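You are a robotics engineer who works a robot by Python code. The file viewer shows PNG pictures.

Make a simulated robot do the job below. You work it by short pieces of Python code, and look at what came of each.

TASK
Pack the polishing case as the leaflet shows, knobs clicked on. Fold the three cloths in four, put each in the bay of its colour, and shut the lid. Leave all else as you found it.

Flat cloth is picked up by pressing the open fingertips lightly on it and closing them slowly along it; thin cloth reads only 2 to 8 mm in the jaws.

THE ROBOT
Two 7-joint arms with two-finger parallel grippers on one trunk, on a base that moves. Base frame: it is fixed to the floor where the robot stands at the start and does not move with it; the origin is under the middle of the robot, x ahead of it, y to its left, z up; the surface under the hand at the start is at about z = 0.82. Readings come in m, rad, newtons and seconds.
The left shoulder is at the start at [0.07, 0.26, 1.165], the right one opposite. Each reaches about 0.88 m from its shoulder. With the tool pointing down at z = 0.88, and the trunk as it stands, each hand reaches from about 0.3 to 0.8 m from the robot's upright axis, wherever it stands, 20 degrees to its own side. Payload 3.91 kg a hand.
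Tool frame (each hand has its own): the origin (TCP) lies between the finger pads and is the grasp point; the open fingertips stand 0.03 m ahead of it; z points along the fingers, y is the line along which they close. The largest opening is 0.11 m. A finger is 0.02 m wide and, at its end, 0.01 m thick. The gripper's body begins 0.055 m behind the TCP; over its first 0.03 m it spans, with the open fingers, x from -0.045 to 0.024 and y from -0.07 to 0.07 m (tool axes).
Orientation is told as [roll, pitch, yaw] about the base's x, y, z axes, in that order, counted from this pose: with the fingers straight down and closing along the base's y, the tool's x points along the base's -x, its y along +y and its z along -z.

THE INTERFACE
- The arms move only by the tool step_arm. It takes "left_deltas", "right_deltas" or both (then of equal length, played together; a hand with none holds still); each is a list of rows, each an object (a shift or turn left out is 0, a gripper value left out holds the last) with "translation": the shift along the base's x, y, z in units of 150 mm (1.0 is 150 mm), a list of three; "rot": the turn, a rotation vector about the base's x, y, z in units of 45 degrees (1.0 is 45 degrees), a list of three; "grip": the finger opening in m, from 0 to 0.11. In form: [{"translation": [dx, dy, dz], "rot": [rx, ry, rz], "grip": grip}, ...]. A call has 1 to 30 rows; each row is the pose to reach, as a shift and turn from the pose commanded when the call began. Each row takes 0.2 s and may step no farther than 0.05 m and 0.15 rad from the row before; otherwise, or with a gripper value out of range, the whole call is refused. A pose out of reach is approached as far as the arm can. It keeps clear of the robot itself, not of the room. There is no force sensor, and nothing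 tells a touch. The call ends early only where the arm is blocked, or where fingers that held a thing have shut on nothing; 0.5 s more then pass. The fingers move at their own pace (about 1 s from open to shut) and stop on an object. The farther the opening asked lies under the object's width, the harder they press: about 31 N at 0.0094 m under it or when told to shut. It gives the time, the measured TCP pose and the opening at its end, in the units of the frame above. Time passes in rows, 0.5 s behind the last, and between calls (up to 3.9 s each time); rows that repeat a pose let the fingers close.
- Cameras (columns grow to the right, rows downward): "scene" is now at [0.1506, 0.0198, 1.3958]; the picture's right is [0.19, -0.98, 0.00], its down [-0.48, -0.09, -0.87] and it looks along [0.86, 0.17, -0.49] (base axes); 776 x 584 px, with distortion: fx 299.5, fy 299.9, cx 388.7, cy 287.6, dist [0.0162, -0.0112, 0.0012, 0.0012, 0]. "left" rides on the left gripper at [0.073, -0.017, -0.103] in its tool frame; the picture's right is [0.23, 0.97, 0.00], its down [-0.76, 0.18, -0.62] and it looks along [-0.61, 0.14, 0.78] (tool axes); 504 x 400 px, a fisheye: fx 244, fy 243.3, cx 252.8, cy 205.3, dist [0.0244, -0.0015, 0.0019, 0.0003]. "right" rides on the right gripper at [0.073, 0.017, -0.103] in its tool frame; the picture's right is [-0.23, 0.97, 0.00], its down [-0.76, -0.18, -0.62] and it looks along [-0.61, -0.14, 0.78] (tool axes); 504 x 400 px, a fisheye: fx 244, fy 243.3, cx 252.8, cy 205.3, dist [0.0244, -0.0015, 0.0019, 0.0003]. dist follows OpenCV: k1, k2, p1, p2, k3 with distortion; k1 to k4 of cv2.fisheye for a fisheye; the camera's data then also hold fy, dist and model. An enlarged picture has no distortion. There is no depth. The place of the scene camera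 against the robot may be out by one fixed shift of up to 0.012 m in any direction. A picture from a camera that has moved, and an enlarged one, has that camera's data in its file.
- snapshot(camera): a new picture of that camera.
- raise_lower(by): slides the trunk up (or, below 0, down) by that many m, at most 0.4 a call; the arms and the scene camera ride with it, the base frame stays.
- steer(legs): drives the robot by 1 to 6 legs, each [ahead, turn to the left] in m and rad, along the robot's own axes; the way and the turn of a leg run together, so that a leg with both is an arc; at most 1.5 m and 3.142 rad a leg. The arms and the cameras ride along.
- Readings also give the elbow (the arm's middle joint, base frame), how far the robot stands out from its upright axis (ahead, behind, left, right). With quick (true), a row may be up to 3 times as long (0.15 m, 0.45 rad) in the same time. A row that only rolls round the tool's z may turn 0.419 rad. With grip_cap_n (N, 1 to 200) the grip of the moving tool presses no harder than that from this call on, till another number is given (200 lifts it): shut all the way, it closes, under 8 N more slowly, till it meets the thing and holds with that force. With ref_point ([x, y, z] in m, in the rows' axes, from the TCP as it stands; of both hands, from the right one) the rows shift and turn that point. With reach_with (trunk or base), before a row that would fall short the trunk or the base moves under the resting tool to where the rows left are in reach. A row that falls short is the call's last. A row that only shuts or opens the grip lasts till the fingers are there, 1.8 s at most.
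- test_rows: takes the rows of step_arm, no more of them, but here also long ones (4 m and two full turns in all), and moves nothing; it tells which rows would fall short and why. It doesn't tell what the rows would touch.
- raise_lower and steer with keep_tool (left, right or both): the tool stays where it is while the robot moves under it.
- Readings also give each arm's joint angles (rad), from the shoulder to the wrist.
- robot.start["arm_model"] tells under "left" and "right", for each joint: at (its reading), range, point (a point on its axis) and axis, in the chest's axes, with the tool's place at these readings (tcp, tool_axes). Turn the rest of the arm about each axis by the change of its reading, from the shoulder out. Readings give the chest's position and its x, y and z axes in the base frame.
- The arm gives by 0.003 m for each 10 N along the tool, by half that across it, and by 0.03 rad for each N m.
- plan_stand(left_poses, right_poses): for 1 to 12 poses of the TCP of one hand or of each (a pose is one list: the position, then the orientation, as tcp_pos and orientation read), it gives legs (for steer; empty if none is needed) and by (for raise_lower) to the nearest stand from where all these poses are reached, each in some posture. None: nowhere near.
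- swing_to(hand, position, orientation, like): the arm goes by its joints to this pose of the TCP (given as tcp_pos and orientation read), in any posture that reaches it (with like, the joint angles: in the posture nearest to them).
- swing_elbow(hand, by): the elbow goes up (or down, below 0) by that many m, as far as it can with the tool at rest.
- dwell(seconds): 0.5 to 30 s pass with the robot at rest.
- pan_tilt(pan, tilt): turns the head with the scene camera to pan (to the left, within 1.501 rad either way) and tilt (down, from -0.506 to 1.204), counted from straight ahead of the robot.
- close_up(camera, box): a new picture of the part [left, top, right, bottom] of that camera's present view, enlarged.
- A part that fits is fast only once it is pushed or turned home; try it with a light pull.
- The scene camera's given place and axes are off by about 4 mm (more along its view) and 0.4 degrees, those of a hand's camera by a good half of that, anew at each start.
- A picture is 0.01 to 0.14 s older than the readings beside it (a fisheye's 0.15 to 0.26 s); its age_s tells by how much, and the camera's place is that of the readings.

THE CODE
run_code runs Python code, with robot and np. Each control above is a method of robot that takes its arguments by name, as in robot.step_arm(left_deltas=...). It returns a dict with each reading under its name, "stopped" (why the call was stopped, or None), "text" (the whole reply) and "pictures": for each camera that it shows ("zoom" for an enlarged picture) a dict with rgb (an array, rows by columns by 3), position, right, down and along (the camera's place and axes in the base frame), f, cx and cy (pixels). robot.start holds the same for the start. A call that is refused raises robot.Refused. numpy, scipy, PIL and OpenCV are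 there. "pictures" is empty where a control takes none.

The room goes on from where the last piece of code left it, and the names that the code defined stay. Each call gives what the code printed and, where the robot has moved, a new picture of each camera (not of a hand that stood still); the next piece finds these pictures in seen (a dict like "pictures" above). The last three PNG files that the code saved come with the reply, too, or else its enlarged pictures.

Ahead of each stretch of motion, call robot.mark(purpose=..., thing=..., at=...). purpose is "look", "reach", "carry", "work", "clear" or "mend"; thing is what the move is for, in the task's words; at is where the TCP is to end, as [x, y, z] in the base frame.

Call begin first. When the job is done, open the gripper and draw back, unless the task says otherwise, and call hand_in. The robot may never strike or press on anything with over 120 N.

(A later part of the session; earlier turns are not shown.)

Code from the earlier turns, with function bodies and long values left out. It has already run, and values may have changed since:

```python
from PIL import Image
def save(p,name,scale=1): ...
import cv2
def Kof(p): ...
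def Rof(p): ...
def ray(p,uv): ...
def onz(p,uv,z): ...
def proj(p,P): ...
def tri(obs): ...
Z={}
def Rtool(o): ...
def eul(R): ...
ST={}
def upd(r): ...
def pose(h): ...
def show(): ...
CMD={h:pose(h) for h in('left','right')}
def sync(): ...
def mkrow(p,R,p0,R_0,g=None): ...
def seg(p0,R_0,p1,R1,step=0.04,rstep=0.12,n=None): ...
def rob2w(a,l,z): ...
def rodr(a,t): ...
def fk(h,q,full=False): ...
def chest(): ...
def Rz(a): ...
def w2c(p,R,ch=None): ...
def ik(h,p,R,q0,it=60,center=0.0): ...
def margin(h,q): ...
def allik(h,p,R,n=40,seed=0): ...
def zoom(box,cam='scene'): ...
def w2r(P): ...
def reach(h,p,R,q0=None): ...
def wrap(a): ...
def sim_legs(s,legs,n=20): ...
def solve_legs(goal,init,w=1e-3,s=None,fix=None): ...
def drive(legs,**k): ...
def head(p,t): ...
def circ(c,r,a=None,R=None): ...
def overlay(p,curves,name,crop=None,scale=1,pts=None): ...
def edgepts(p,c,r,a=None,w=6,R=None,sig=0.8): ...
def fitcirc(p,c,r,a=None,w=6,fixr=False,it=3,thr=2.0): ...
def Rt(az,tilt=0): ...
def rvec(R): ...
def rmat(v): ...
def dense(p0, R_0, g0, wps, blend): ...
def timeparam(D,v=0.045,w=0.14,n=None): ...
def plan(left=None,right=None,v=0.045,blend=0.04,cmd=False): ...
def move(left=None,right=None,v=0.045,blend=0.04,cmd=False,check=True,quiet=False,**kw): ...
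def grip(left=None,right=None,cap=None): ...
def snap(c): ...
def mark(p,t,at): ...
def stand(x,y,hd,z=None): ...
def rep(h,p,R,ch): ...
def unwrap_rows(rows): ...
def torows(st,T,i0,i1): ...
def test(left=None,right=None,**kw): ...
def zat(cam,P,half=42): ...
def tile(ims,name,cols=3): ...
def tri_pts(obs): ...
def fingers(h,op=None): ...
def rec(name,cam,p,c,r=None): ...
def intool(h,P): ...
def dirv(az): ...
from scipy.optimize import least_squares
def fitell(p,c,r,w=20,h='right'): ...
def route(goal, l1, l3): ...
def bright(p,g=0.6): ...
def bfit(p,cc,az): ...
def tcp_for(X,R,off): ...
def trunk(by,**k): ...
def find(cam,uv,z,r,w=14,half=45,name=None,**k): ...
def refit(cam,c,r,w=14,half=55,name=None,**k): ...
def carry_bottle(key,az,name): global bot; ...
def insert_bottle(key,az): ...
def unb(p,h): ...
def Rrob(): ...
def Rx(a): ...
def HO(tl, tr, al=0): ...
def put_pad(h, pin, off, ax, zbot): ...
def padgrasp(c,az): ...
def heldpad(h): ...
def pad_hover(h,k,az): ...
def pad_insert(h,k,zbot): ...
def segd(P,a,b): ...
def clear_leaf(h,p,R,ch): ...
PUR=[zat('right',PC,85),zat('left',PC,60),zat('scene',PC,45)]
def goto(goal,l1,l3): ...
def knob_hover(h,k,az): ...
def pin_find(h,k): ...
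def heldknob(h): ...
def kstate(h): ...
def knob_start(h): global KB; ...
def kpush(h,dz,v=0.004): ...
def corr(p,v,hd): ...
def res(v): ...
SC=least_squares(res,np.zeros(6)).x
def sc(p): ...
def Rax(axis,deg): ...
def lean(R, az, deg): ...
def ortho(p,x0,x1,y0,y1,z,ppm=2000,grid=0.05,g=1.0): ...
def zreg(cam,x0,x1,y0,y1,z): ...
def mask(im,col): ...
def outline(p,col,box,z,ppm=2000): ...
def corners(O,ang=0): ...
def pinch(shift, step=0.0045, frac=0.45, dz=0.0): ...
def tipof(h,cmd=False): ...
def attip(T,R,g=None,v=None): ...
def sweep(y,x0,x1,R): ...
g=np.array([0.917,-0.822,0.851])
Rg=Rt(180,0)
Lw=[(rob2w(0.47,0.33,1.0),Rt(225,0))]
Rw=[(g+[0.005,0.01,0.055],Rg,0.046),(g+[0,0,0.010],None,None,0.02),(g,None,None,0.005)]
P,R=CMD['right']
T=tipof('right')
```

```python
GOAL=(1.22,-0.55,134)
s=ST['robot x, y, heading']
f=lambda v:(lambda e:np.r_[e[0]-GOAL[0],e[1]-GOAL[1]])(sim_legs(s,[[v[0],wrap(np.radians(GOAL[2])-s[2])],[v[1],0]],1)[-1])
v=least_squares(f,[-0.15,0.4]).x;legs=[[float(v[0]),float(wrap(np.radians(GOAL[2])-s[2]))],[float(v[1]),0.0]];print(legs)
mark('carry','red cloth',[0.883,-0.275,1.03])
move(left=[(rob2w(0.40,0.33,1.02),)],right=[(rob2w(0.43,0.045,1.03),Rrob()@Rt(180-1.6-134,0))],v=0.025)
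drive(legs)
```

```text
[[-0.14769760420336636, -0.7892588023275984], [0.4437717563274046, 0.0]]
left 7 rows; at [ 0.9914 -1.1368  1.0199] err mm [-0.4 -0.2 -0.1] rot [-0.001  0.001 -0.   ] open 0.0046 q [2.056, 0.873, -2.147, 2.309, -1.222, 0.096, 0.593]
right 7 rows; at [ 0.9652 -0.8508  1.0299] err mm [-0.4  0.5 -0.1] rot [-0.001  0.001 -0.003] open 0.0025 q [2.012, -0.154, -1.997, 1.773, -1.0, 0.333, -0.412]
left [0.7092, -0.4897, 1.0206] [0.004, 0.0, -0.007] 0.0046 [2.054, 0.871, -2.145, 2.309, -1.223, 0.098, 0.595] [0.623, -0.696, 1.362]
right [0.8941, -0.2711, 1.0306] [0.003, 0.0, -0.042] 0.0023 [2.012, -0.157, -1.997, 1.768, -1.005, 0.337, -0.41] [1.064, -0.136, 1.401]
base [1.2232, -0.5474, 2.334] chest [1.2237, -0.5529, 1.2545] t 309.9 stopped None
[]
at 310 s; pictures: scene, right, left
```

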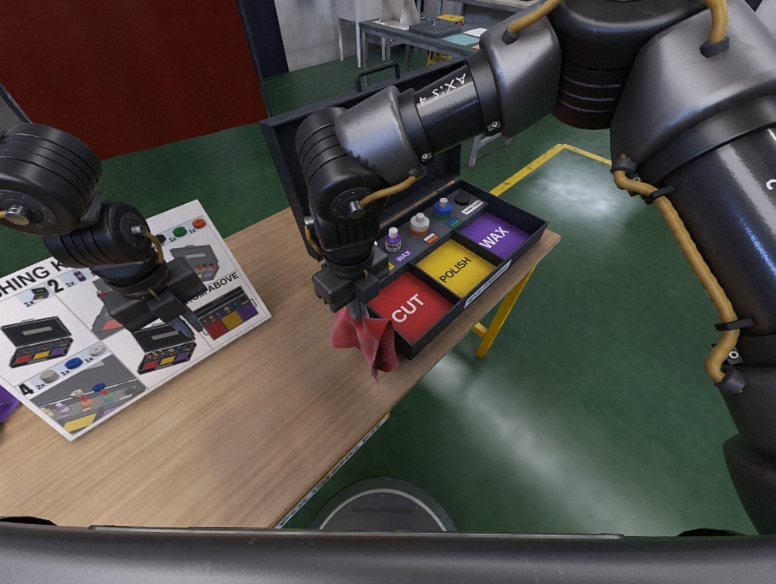

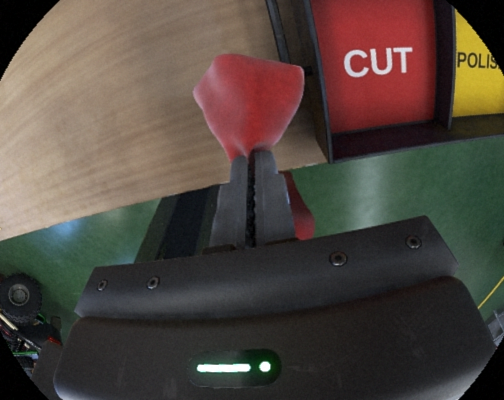

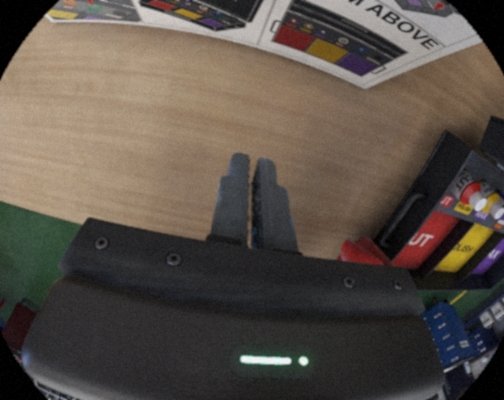

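```python
Rb=Rt(178.4,0);xb=0.882
Wp=[attip([xb,-0.19,0.995],Rb),attip([xb,-0.145,0.945],lean(Rb,268.4,10)),attip([xb,-0.12,0.905],lean(Rb,268.4,18))]
Wend=[attip([xb+0.002,-0.075,0.862],lean(Rb,268.4,28)),attip([xb+0.003,-0.05,0.842],lean(Rb,268.4,32))]
print(test(right=Wp+Wend,v=0.02))
mark('carry','red cloth (into the CUT bay)',[0.885,-0.035,0.867])
move(right=Wp,v=0.02,blend=0.03)
T=tipof('right')
tile([bright(zat('right',T-[0,0.04,0.0],120),0.8)['rgb'],bright(zat('scene',T-[0,0.03,0.02],55),0.8)['rgb']],'o.png')
```

```text
(17, 'every row is in reach')
right 12 rows; at [ 0.8814 -0.1102  0.9331] err mm [-0.9  0.5 -0.4] rot [0.002 0.003 0.004] open 0.0023 q [1.738, 0.098, -2.22, 1.328, -0.81, 0.576, -1.007]
at 316 s; pictures: scene, right, o.png
```

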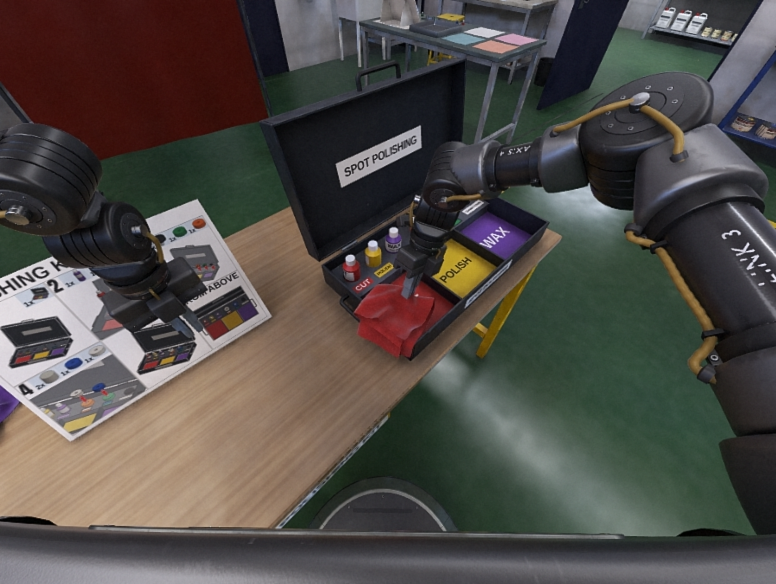

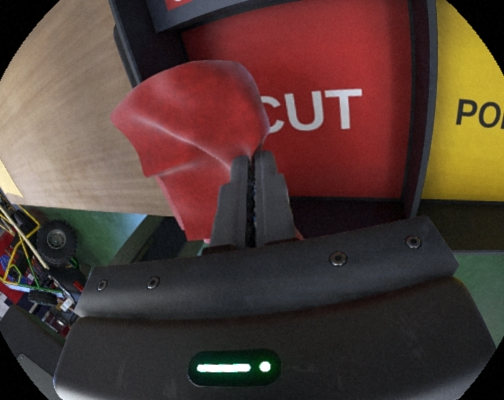

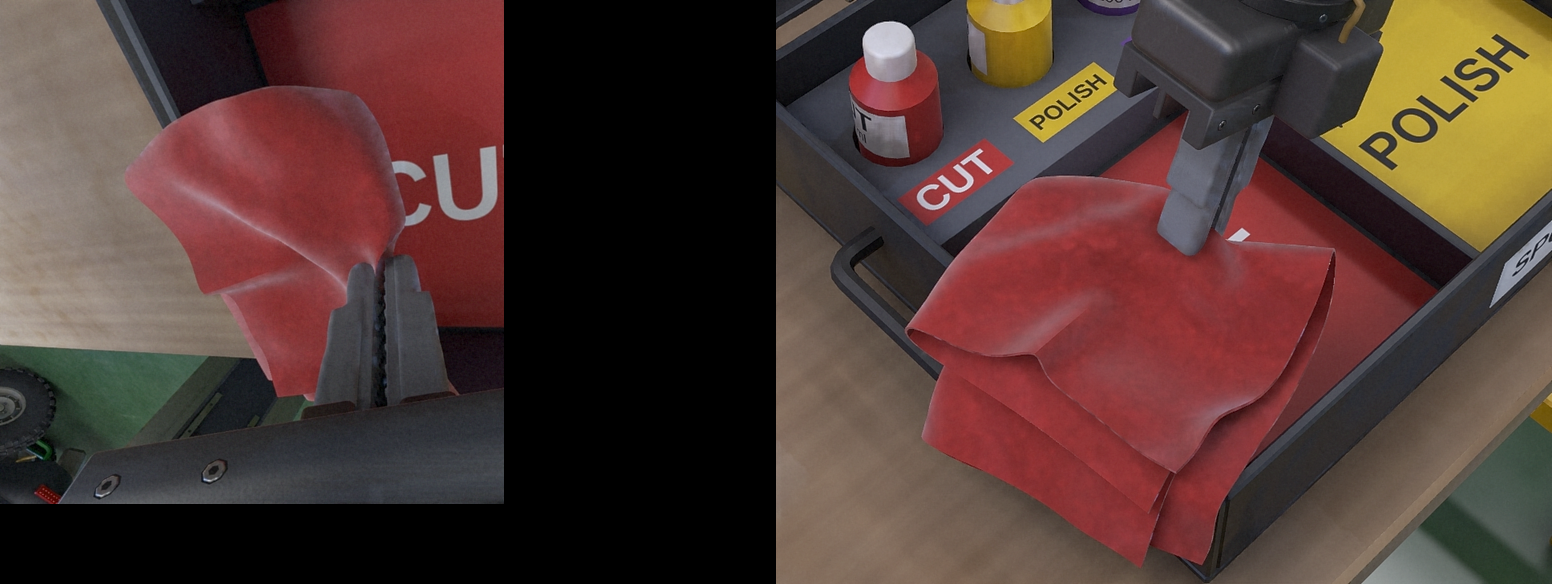

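```python
Wend=[attip([xb-0.005,-0.072,0.868],lean(Rb,268.4,26)),attip([xb-0.005,-0.045,0.845],lean(Rb,268.4,31))]
move(right=Wend,v=0.015,blend=0.02)
T=tipof('right')
tile([bright(zat('right',T-[0,0.04,0.0],125),0.8)['rgb'],bright(zat('scene',[0.88,-0.10,0.83],50),0.8)['rgb']],'o.png')
```

```text
right 8 rows; at [ 0.8771 -0.0287  0.87  ] err mm [-0.3  0.9 -0.7] rot [ 0.002 -0.005 -0.   ] open 0.0023 q [1.497, -0.005, -2.492, 0.653, -0.646, 1.152, -1.25]
at 319 s; pictures: scene, right, o.png
```

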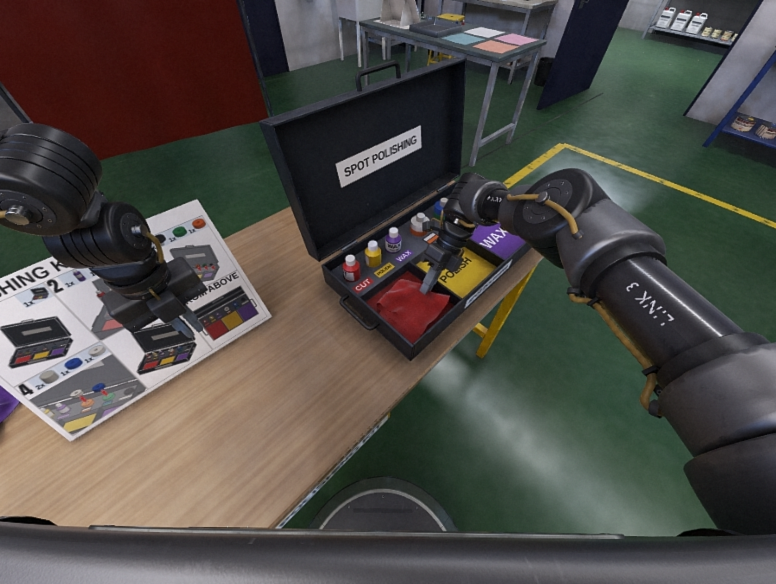

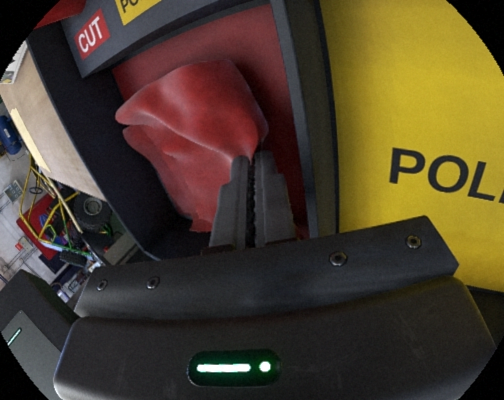

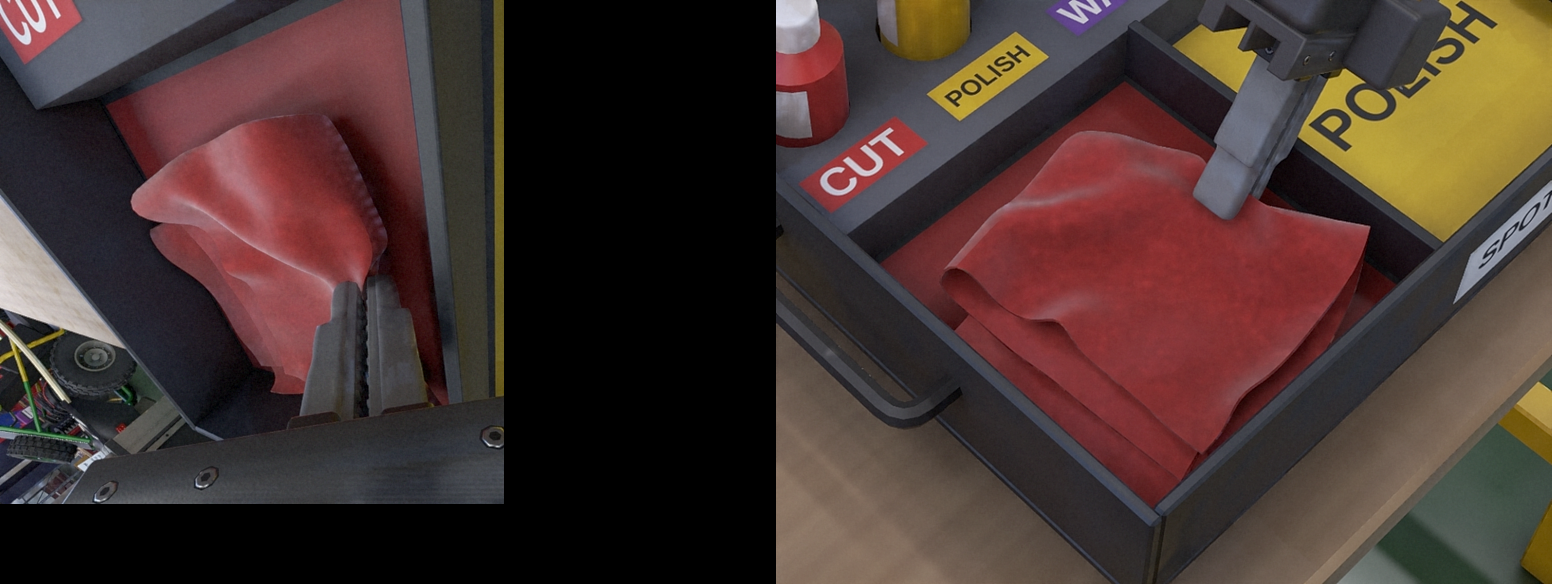

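```python
P,R=pose('right')
mark('clear','red cloth',[0.90,-0.07,1.02])
Wp=[(P+[-0.004,0.003,0.004],R,0.022,0.002),(P+[-0.004,0.016,0.035],R,None,0.012),attip([0.915,-0.08,0.97],Rb,None,0.03)]
print(test(right=Wp))
move(right=Wp,blend=0.01)
def bayview(yc,hands=('right',)):
    b=(0.76,1.0,yc-0.12,yc+0.12);P_=[zreg('scene',*b,0.83)]+[zreg(h,*b,0.83) for h in hands]
    tile([bright(p_,0.75)['rgb'] for p_ in P_],'o.png');tile([ortho(p_,*b,0.832,2500,grid=0.02,g=0.7) for p_ in P_],'o2.png')
bayview(-0.10)
```

```text
(11, 'every row is in reach')
right 11 rows; at [ 0.9155 -0.0807  1.0001] err mm [ 0.5 -0.7  0.1] rot [-0.004  0.002 -0.002] open 0.0224 q [1.913, 0.148, -2.154, 1.587, -1.031, 0.332, -0.918]
at 322 s; pictures: scene, right, o.png, o2.png
```

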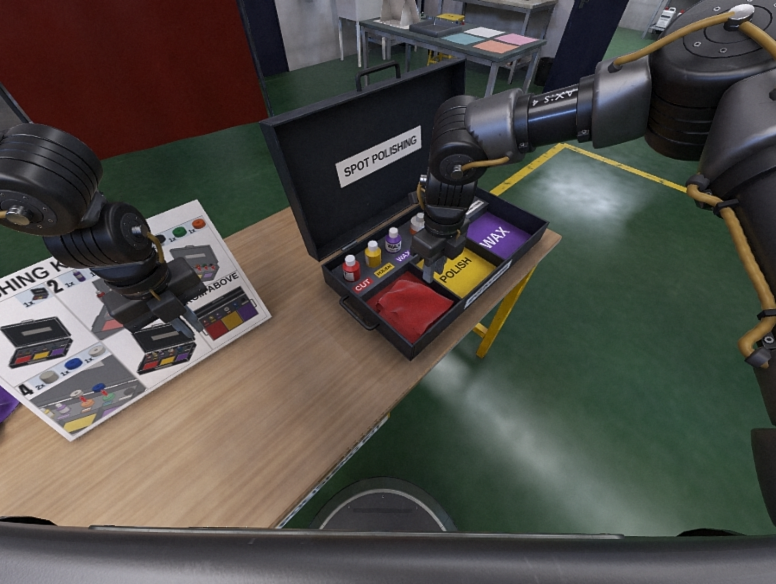

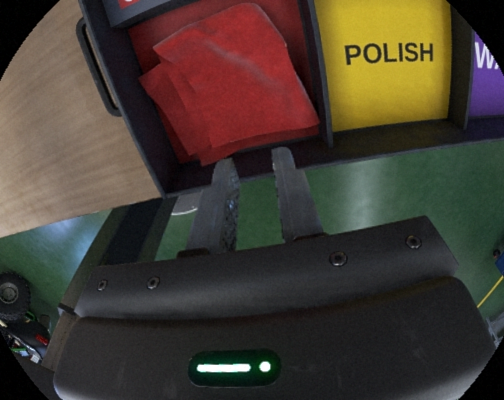

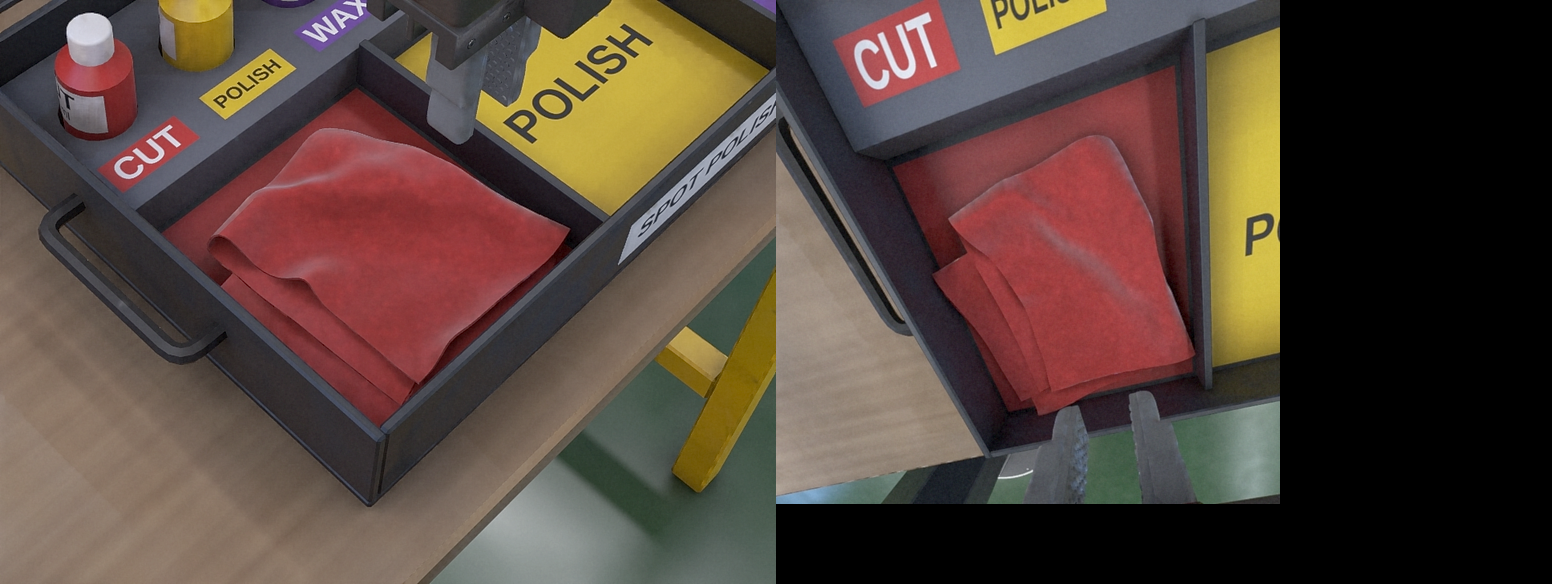

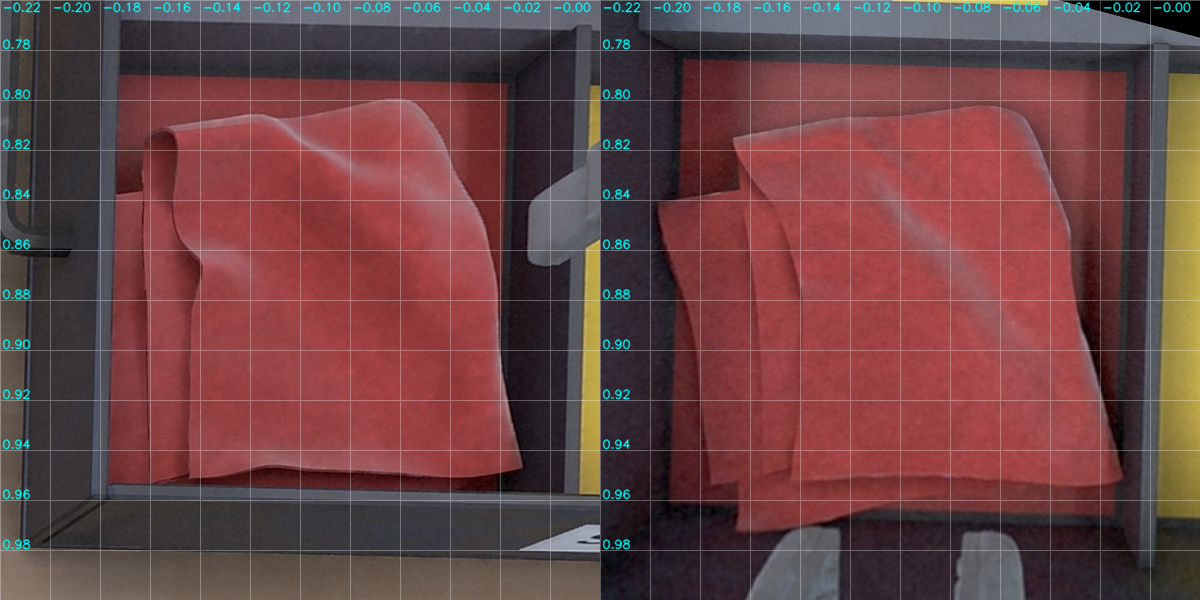

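```python
hdA=-2.799
PR,PLf,PS=PUR[0],PUR[1],corr(PUR[2],SC,hdA);P5=corr(Z['purple5'],SC,-3.018)
feat={'C1':[(PR,[128,400]),(PLf,[156,352]),(PS,[303,397]),(P5,[358,369])],
'C2':[(PR,[94,426]),(PLf,[103,369]),(PS,[256,461]),(P5,[325,422])],
'C3':[(PR,[373,139]),(PLf,[388,156]),(PS,[536,122]),(P5,[508,185])],
'left fold':[(PR,[33,221]),(PLf,[128,175]),(PS,[86,163]),(P5,[165,255])],
'right fold':[(PR,[395,261]),(PLf,[400,265]),(PS,[642,228]),(P5,[594,230])],
'S bend':[(PR,[186,397]),(PLf,[225,360]),(PS,[405,368]),(P5,[423,327])],
'top':[(PR,[124,182]),(PLf,[228,159]),(P5,[275,194])]}
for n,o in feat.items():
    X,e=tri(o);print(n,X,np.round(e,4))
tile([cv2.resize(bright(p,0.65)['rgb'][y0:y1,x0:x1],None,fx=2.2,fy=2.2,interpolation=cv2.INTER_CUBIC) for p,(x0,y0,x1,y1) in((PR,(10,120,420,450)),(PLf,(60,120,420,400)),(PS,(60,110,470,480)),(P5,(150,170,560,440)))],'o.png',2)
```

```text
C1 [ 0.5195 -0.9036  0.8402] [0.0005 0.0038 0.0024 0.0013]
C2 [ 0.5416 -0.9156  0.8268] [0.0007 0.0038 0.0031 0.0012]
C3 [ 0.3487 -0.8261  0.8234] [0.0005 0.0046 0.0027 0.0016]
left fold [ 0.4403 -0.9948  0.8317] [0.     0.0027 0.0026 0.0005]
right fold [ 0.4072 -0.7928  0.8452] [0.002  0.004  0.0029 0.0008]
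S bend [ 0.5085 -0.876   0.8586] [0.0012 0.0048 0.0032 0.0015]
top [ 0.4115 -0.9497  0.8452] [0.0019 0.0061 0.0075]
at 322 s; pictures: o.png
```

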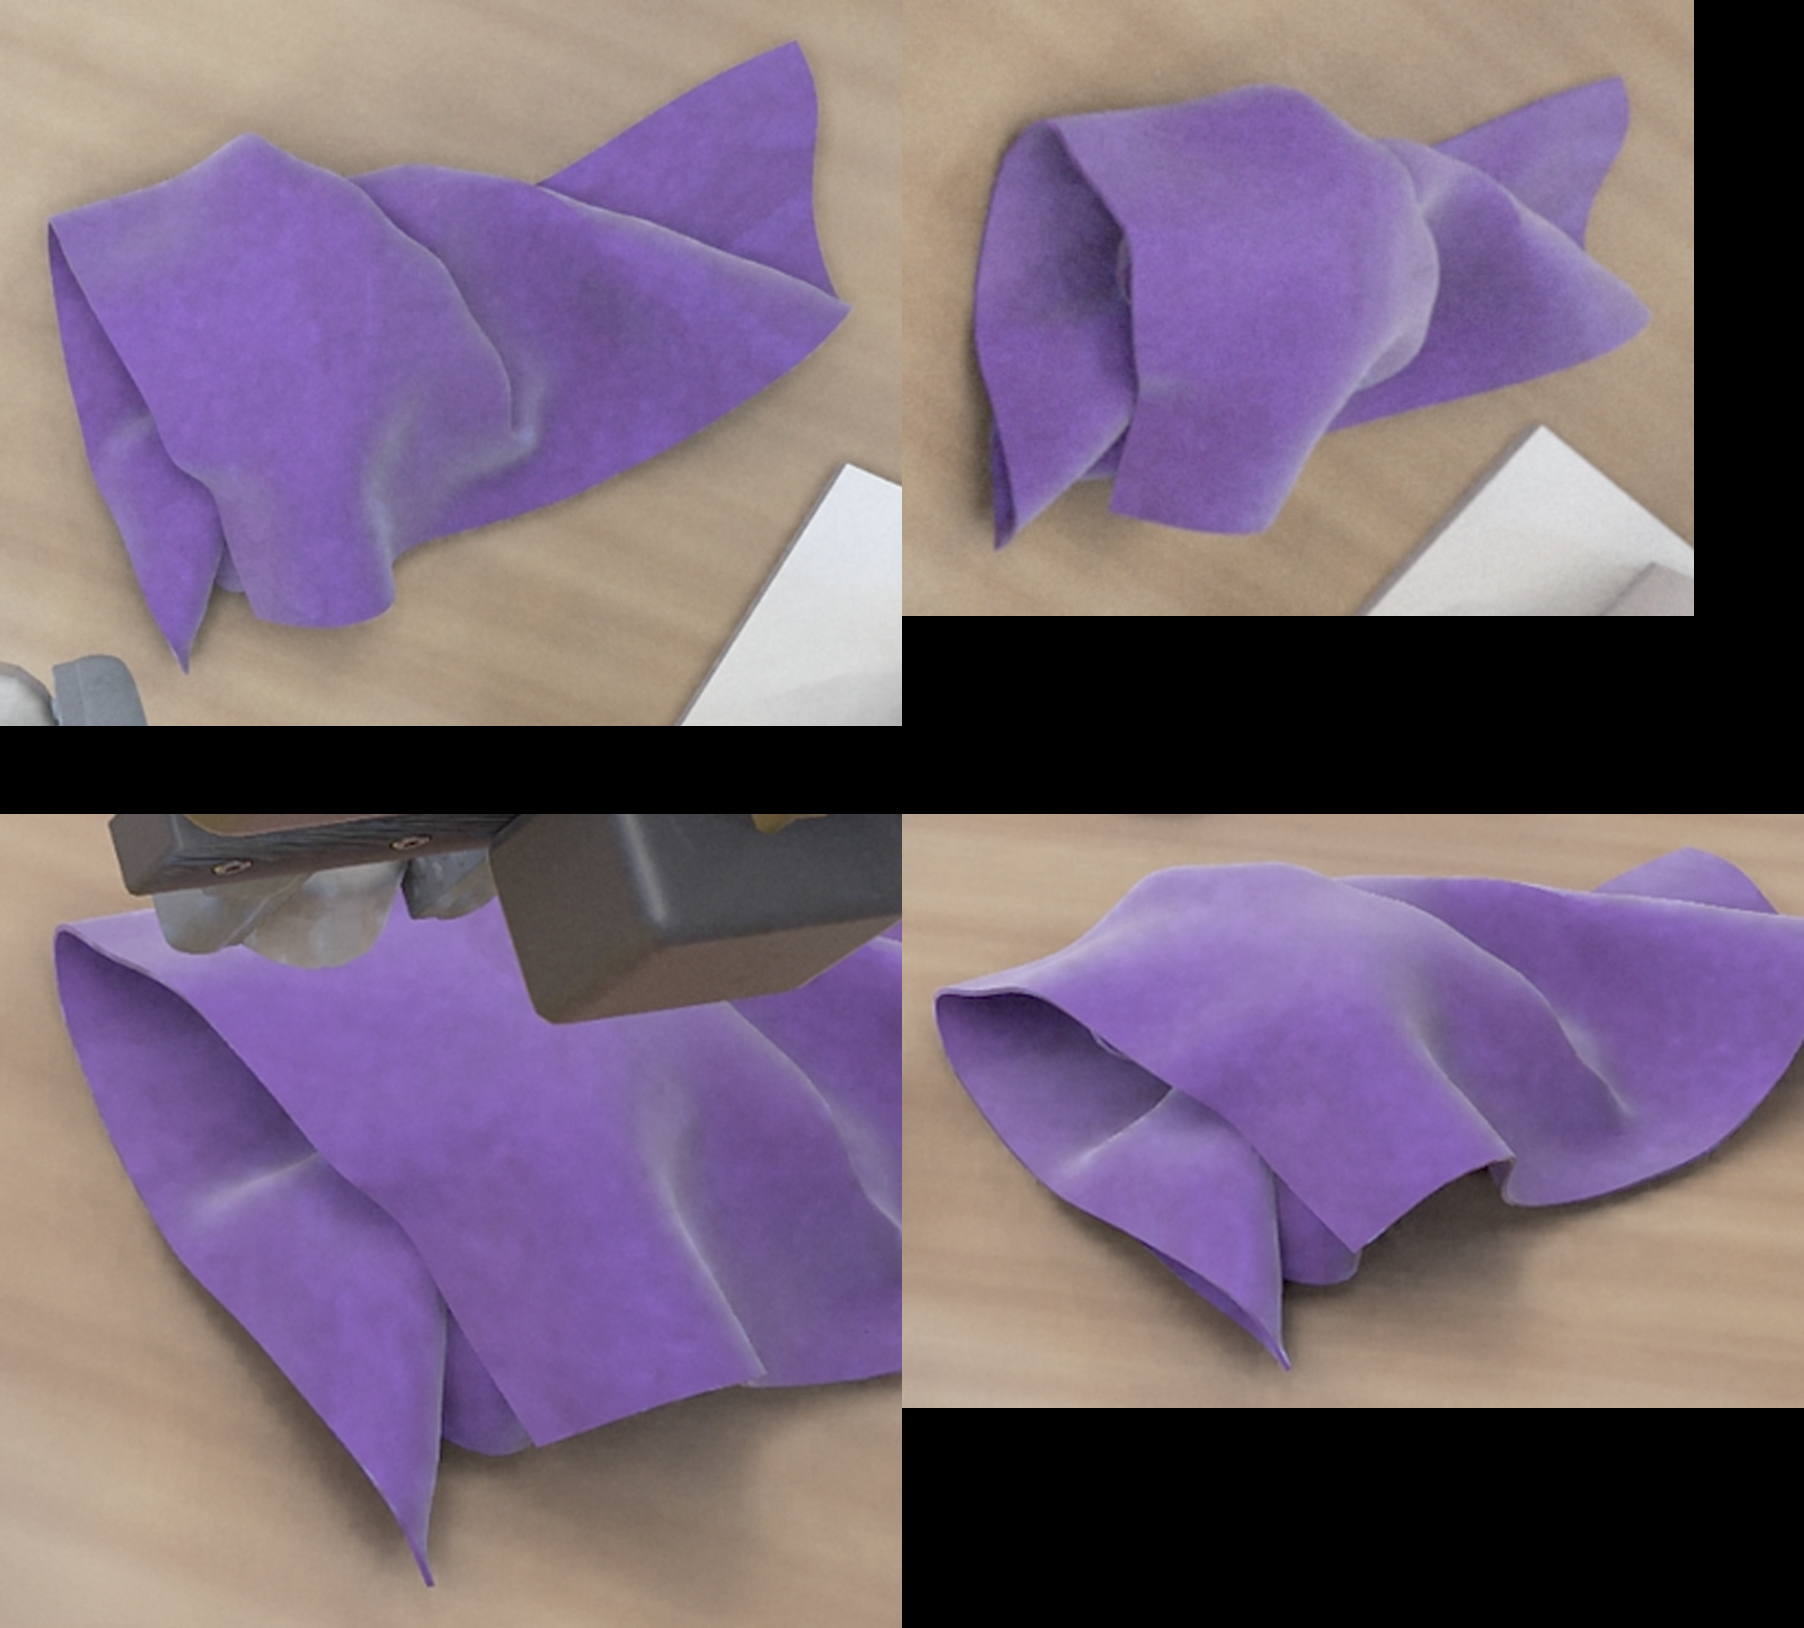

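```python
def Rside(az,ln,cam):  # fingers lean toward az, closing in that vertical plane, camera to the 'r'ight or 'l'eft
    return lean(Rt(az-90 if cam=='r' else az+90,0),az,ln)
ch=stand(1.29,-0.985,180)
print(rep('right',np.array([0.51,-0.893,0.85])-0.03*Rside(165,45,'r')[:,2],Rside(165,45,'r'),ch))
legs=solve_legs((1.29,-0.985,np.pi),[[-0.3,1.5],[0.55,-0.7]]);print(legs);print(sim_legs(ST['robot x, y, heading'],legs,4).round(2))
legs=route((1.29,-0.985,180),-0.2,0.25);print(legs);print(sim_legs(ST['robot x, y, heading'],legs,3).round(2))
```

```text
(array([ 1.3 , -0.04, -1.76,  0.73, -0.77, -0.7 ,  0.86]), 0.36, 'elbow', array([ 0.86, -0.77,  1.15]), 'wrist', array([ 0.66, -0.93,  1.01]))
[[-1.2124, 1.4245], [1.1098, -0.6169]]
[[ 1.47 -0.73  2.69]
 [ 1.76 -0.81  3.05]
 [ 2.06 -0.78  3.4 ]
 [ 2.33 -0.65  3.76]
 [ 2.09 -0.8   3.6 ]
 [ 1.84 -0.9   3.45]
 [ 1.57 -0.96  3.3 ]
 [ 1.29 -0.99  3.14]]
[[-0.2, 2.5901383257306607], [0.3450858187206983, 0.0], [0.25, -1.7825456721408117]]
[[ 1.28 -0.57  3.2 ]
 [ 1.34 -0.54  4.06]
 [ 1.35 -0.48  4.92]
 [ 1.38 -0.59  4.92]
 [ 1.4  -0.7   4.92]
 [ 1.43 -0.82  4.92]
 [ 1.42 -0.9   4.33]
 [ 1.37 -0.96  3.74]
 [ 1.29 -0.99  3.14]]
at 322 s; pictures: none, as the robot has not moved
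```

```python
s=ST['robot x, y, heading'];a=float(wrap(np.pi-s[2]))
f=lambda v:sim_legs(s,[[v[0],0],[-0.22,a],[v[1],0]],1)[-1][:2]-[1.29,-0.985]
v=least_squares(f,[-0.45,0.4]).x;legs=[[float(v[0]),0.0],[-0.22,a],[float(v[1]),0.0]];print(legs)
mark('reach','purple cloth',[0.74,-0.885,1.0])
drive(legs[:2])
s=ST['robot x, y, heading'];drive([[float(s[0]-1.29),float(wrap(np.pi-s[2]))]])
```

```text
[[-0.48903537204858655, 0.0], [-0.22, 0.807592653589793], [0.4681944642990791, 0.0]]
left [1.328, -1.2969, 1.0194] [0.002, -0.002, 0.784] 0.0046 [2.053, 0.871, -2.145, 2.307, -1.223, 0.096, 0.593] [1.416, -1.504, 1.362]
right [1.1842, -0.8614, 0.9991] [-0.005, 0.002, 0.759] 0.0224 [1.913, 0.148, -2.154, 1.585, -1.031, 0.332, -0.92] [1.309, -0.679, 1.365]
base [1.7377, -0.9748, 3.123] chest [1.7345, -0.9754, 1.2548] t 327.3 stopped None
[]
left [0.889, -1.3022, 1.0205] [0.003, 0.0, 0.803] 0.0046 [2.053, 0.873, -2.145, 2.307, -1.223, 0.096, 0.593] [0.978, -1.507, 1.362]
right [0.7367, -0.8696, 1.001] [-0.002, 0.003, 0.78] 0.0224 [1.911, 0.148, -2.154, 1.587, -1.031, 0.33, -0.918] [0.855, -0.684, 1.365]
base [1.2877, -0.9707, -3.134] chest [1.2897, -0.9728, 1.2549] t 330.2 stopped None
[]
at 330 s; pictures: scene, right, left
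```

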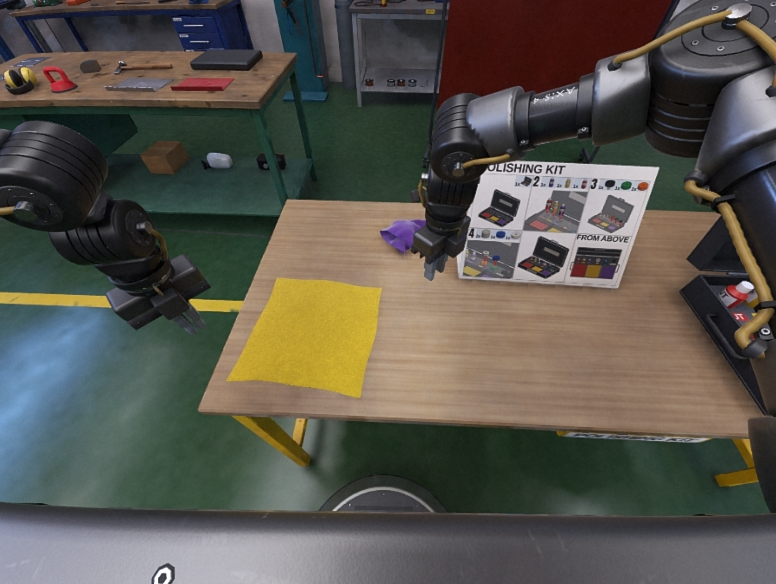

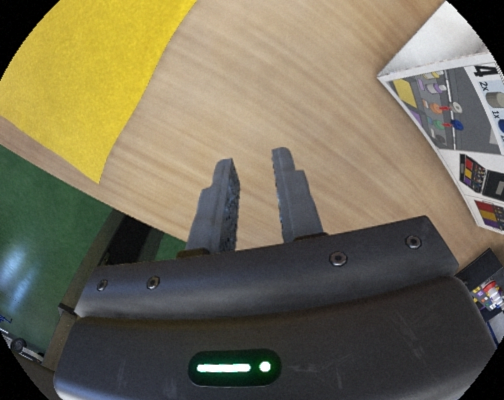

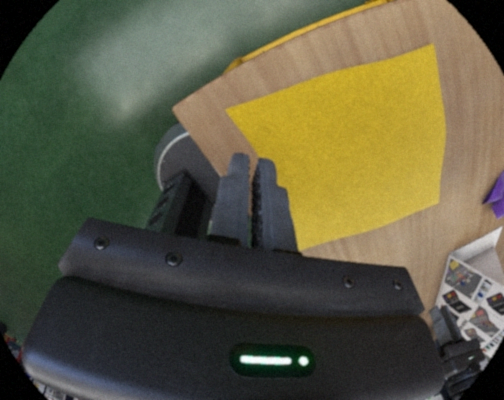

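```python
ybox=(0.58,1.0,-1.35,-0.95)
py=zreg('scene',*ybox,0.822);YC=corners(outline(py,'yellow',ybox,0.822),-7);print(YC)
Rc=Rside(182,58,'l')
u=-Rc[:,1] if Rc[2,1]<0 else Rc[:,1]
low=np.array([0.494,-0.8935,0.8325])      # inner edge of the lower fingertip
Tc=low+0.025*u;print(Tc,u)
Wp=[attip(Tc+[0.10,0,0.06],Rside(182,45,'l'),0.05),attip(Tc+[0.055,0.002,0.006],Rc,0.05,0.025)]
print(test(right=Wp+[attip(Tc,Rc)]))
mark('reach','purple cloth (corner)',Tc-0.03*Rc[:,2])
move(right=Wp,blend=0.03)
C1=np.array([0.5195,-0.9036,0.8402])
pr_=unb(zat('right',C1,70),'right');ps=sc(zat('scene',C1,36))
ov=[np.array([C1,C1]),np.array([low+[0,s,0] for s in np.linspace(-0.01,0.01,9)])]
tile([overlay(bright(pr_,0.7),ov,None,scale=1.5),overlay(bright(ps,0.7),ov,None,scale=1.3)],'o.png')
```

```text
{'FL': array([ 0.6295, -1.274 ]), 'FR': array([ 0.6605, -0.985 ]), 'NL': array([ 0.921 , -1.3095]), 'NR': array([ 0.952, -1.021])}
[ 0.4808 -0.894   0.8537] [-0.5296 -0.0185  0.848 ]
(14, 'every row is in reach')
right 12 rows; at [ 0.5594 -0.8918  0.8742] err mm [-1.8 -0.7 -1.4] rot [ 0.    -0.005 -0.004] open 0.0504 q [1.445, 0.094, -2.241, 1.227, -0.396, -0.815, -2.155]
at 334 s; pictures: scene, right
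```

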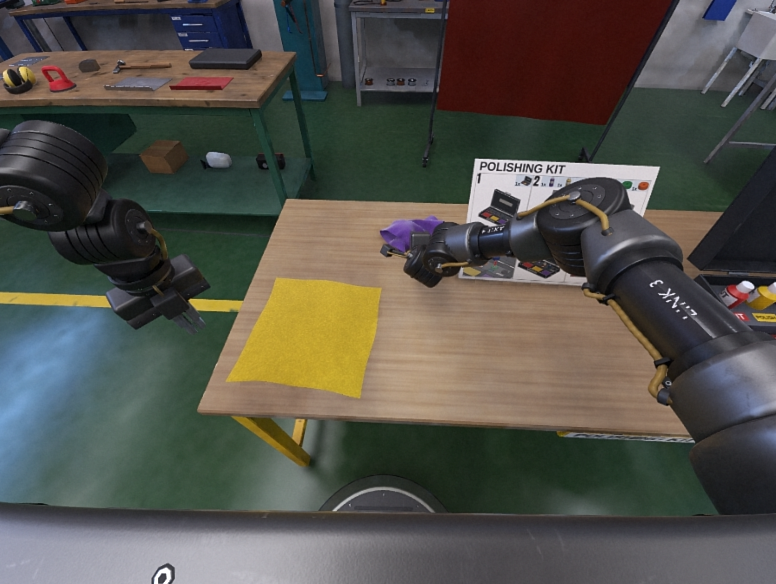

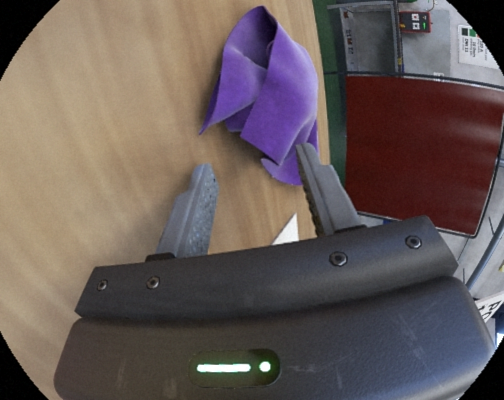

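View /workdir/runs/start0/o.png

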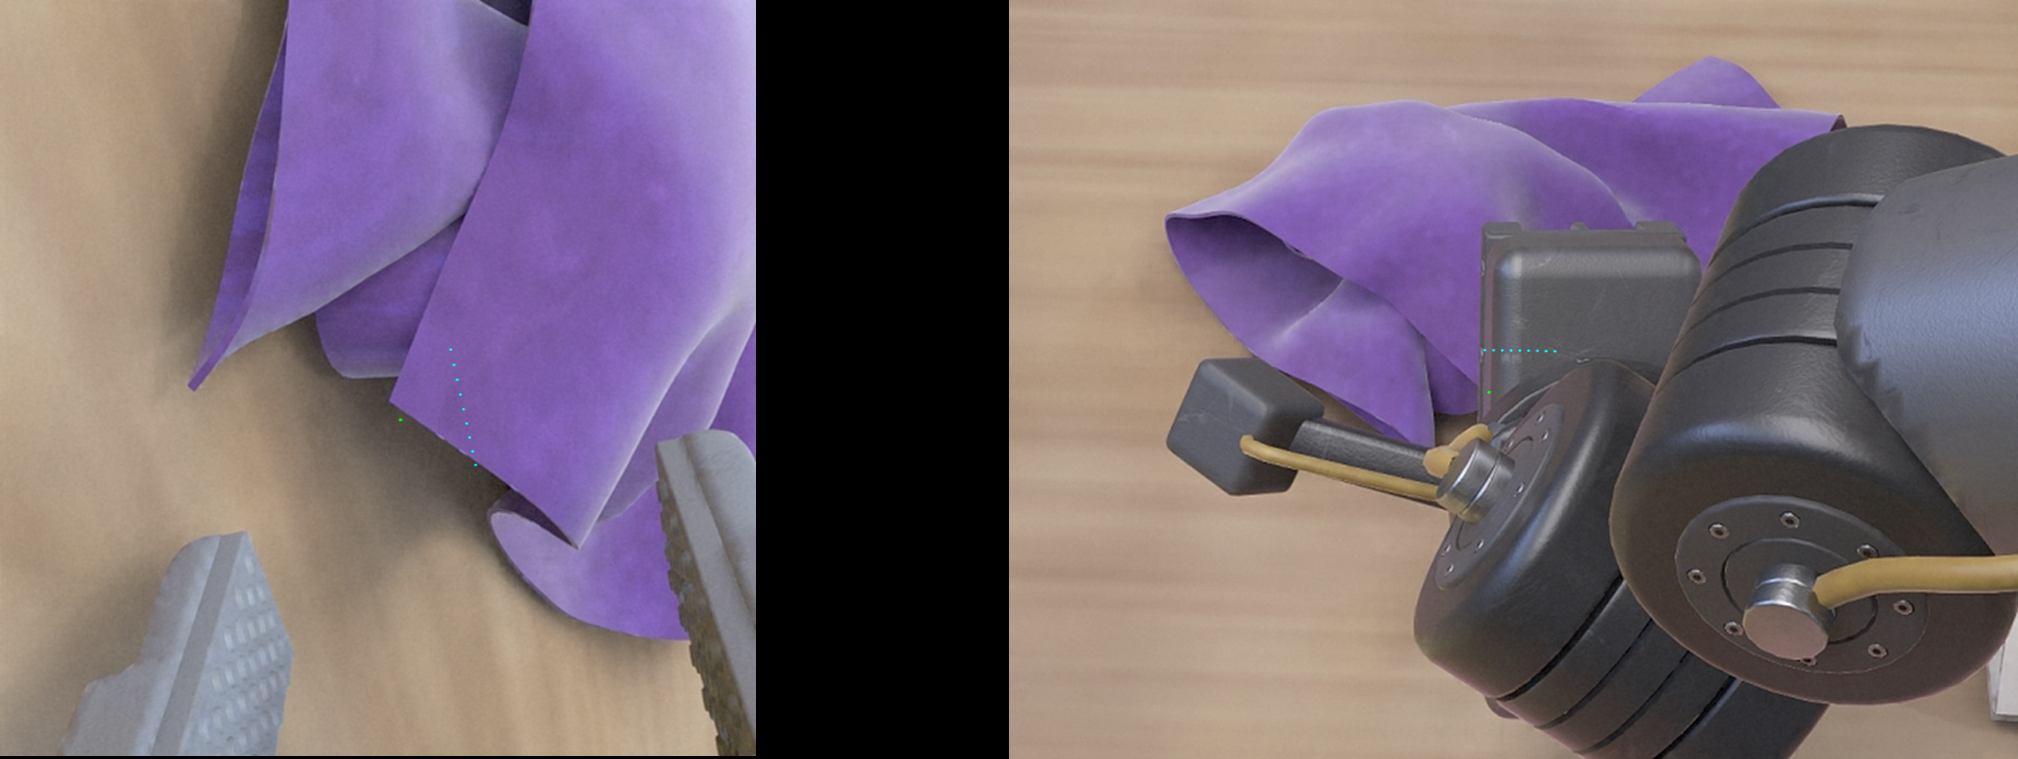

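```python
move(right=[attip(Tc+[0.035,0,0.0],Rc),attip(Tc+[0.001,0,0],Rc)],v=0.012,blend=0.01)
pr_=unb(zat('right',C1,75),'right')
tile([overlay(bright(pr_,0.7),[],None,scale=1.5)],'o.png')
```

```text
right 6 rows; at [ 0.5074 -0.8925  0.8701] err mm [0.2 0.6 0.5] rot [-0.     0.002  0.003] open 0.0504 q [1.372, 0.033, -2.208, 0.922, -0.309, -0.628, -2.306]
at 335 s; pictures: scene, right, o.png
```

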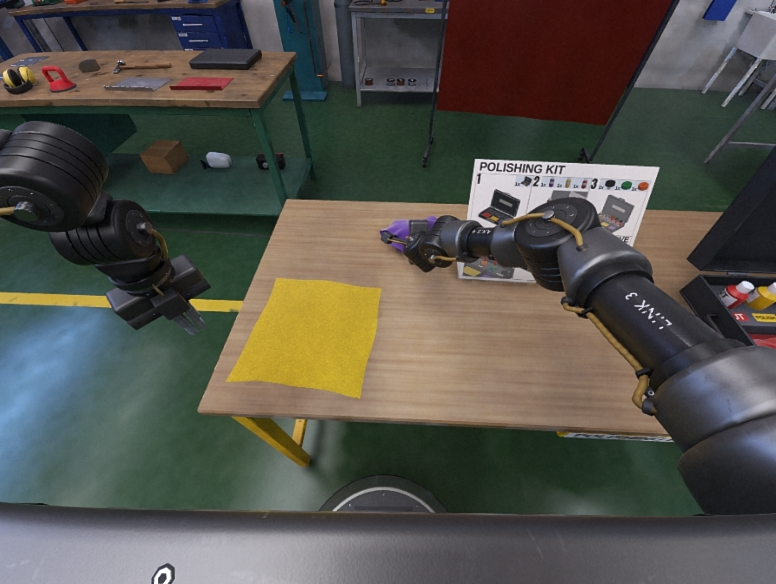

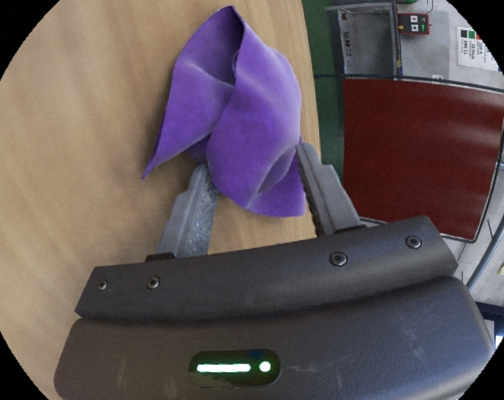

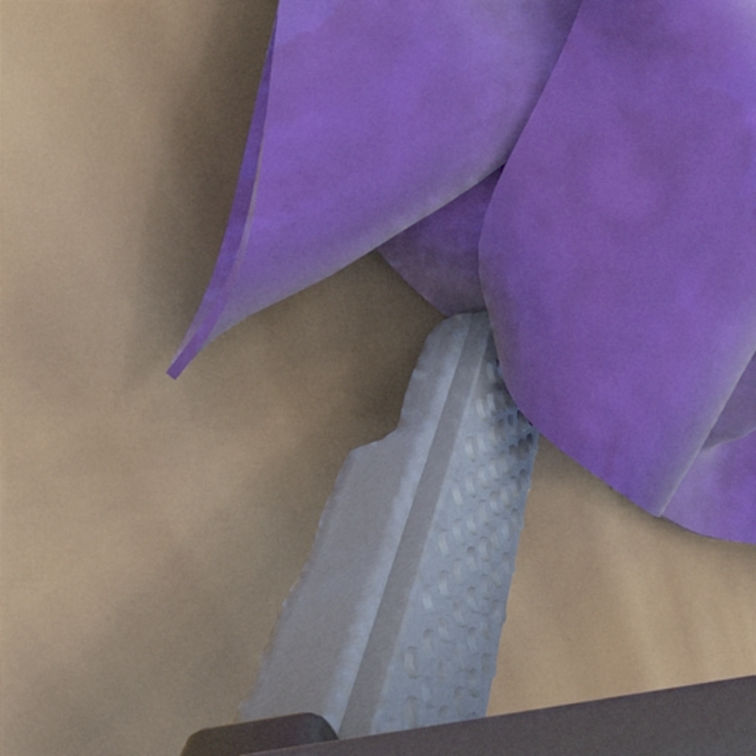

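```python
mark('mend','purple cloth (corner curled under)',pose('right')[0]+[0.014,0,0])
P,R=pose('right')
move(right=[(P+[0.014,-0.002,0.0],R)],v=0.008)
pr_=unb(zat('right',C1,75),'right')
tile([overlay(bright(pr_,0.7),[],None,scale=1.5)],'o.png')
```

```text
right 2 rows; at [ 0.5217 -0.8947  0.87  ] err mm [ 0.3 -0.2 -0.1] rot [-0.     0.002 -0.   ] open 0.0504 q [1.386, 0.054, -2.206, 1.009, -0.321, -0.691, -2.285]
at 336 s; pictures: scene, right, o.png
```

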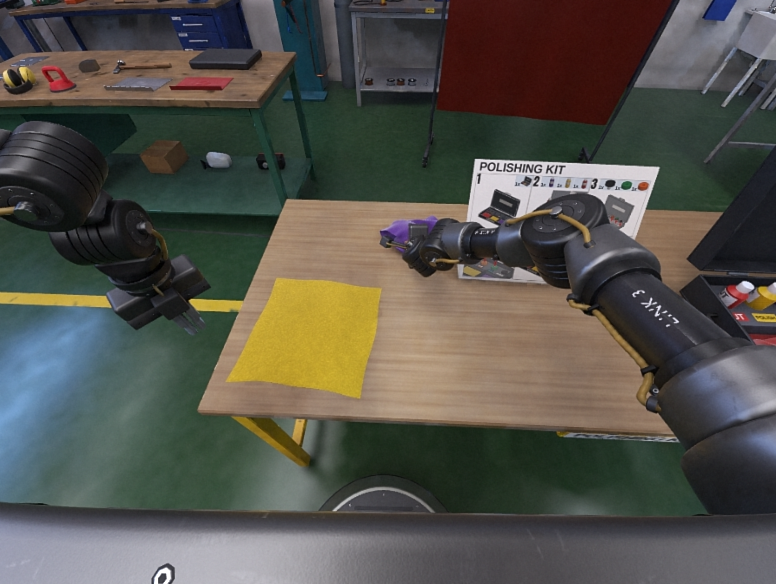

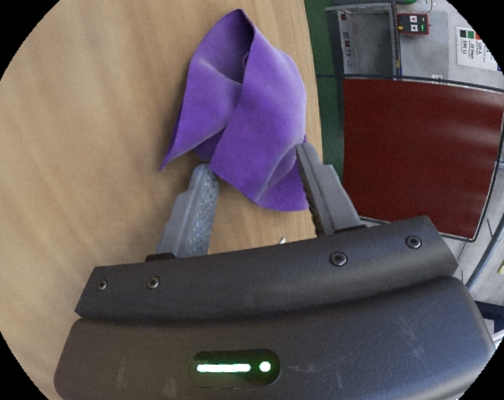

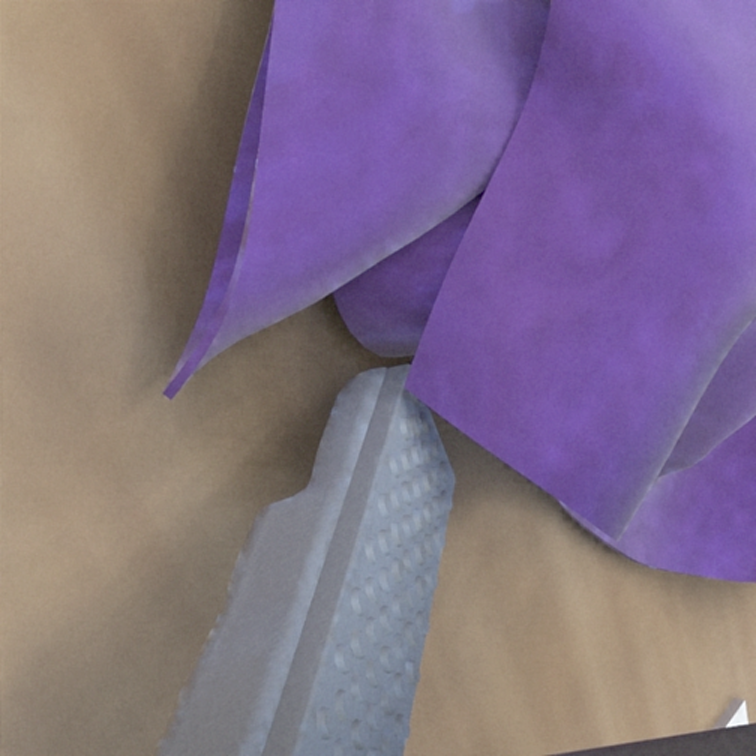

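```python
P,R=pose('right')
mark('reach','purple cloth (corner)',P+[-0.014,0,0.012])
move(right=[(P+[-0.003,-0.001,0.018],R,0.032),(P+[-0.003,-0.001,0.018]+0.013*R[:,2],R,0.022)],v=0.006,blend=0.005)
pr_=unb(zat('right',tipof('right'),60),'right')
tile([overlay(bright(pr_,0.7),[],None,scale=1.5)],'o.png')
```

```text
right 6 rows; at [ 0.5069 -0.8962  0.8813] err mm [-0.8 -0.1  0.1] rot [ 0.002 -0.002 -0.   ] open 0.0237 q [1.395, 0.035, -2.194, 0.946, -0.335, -0.637, -2.297]
at 338 s; pictures: scene, right, o.png
```

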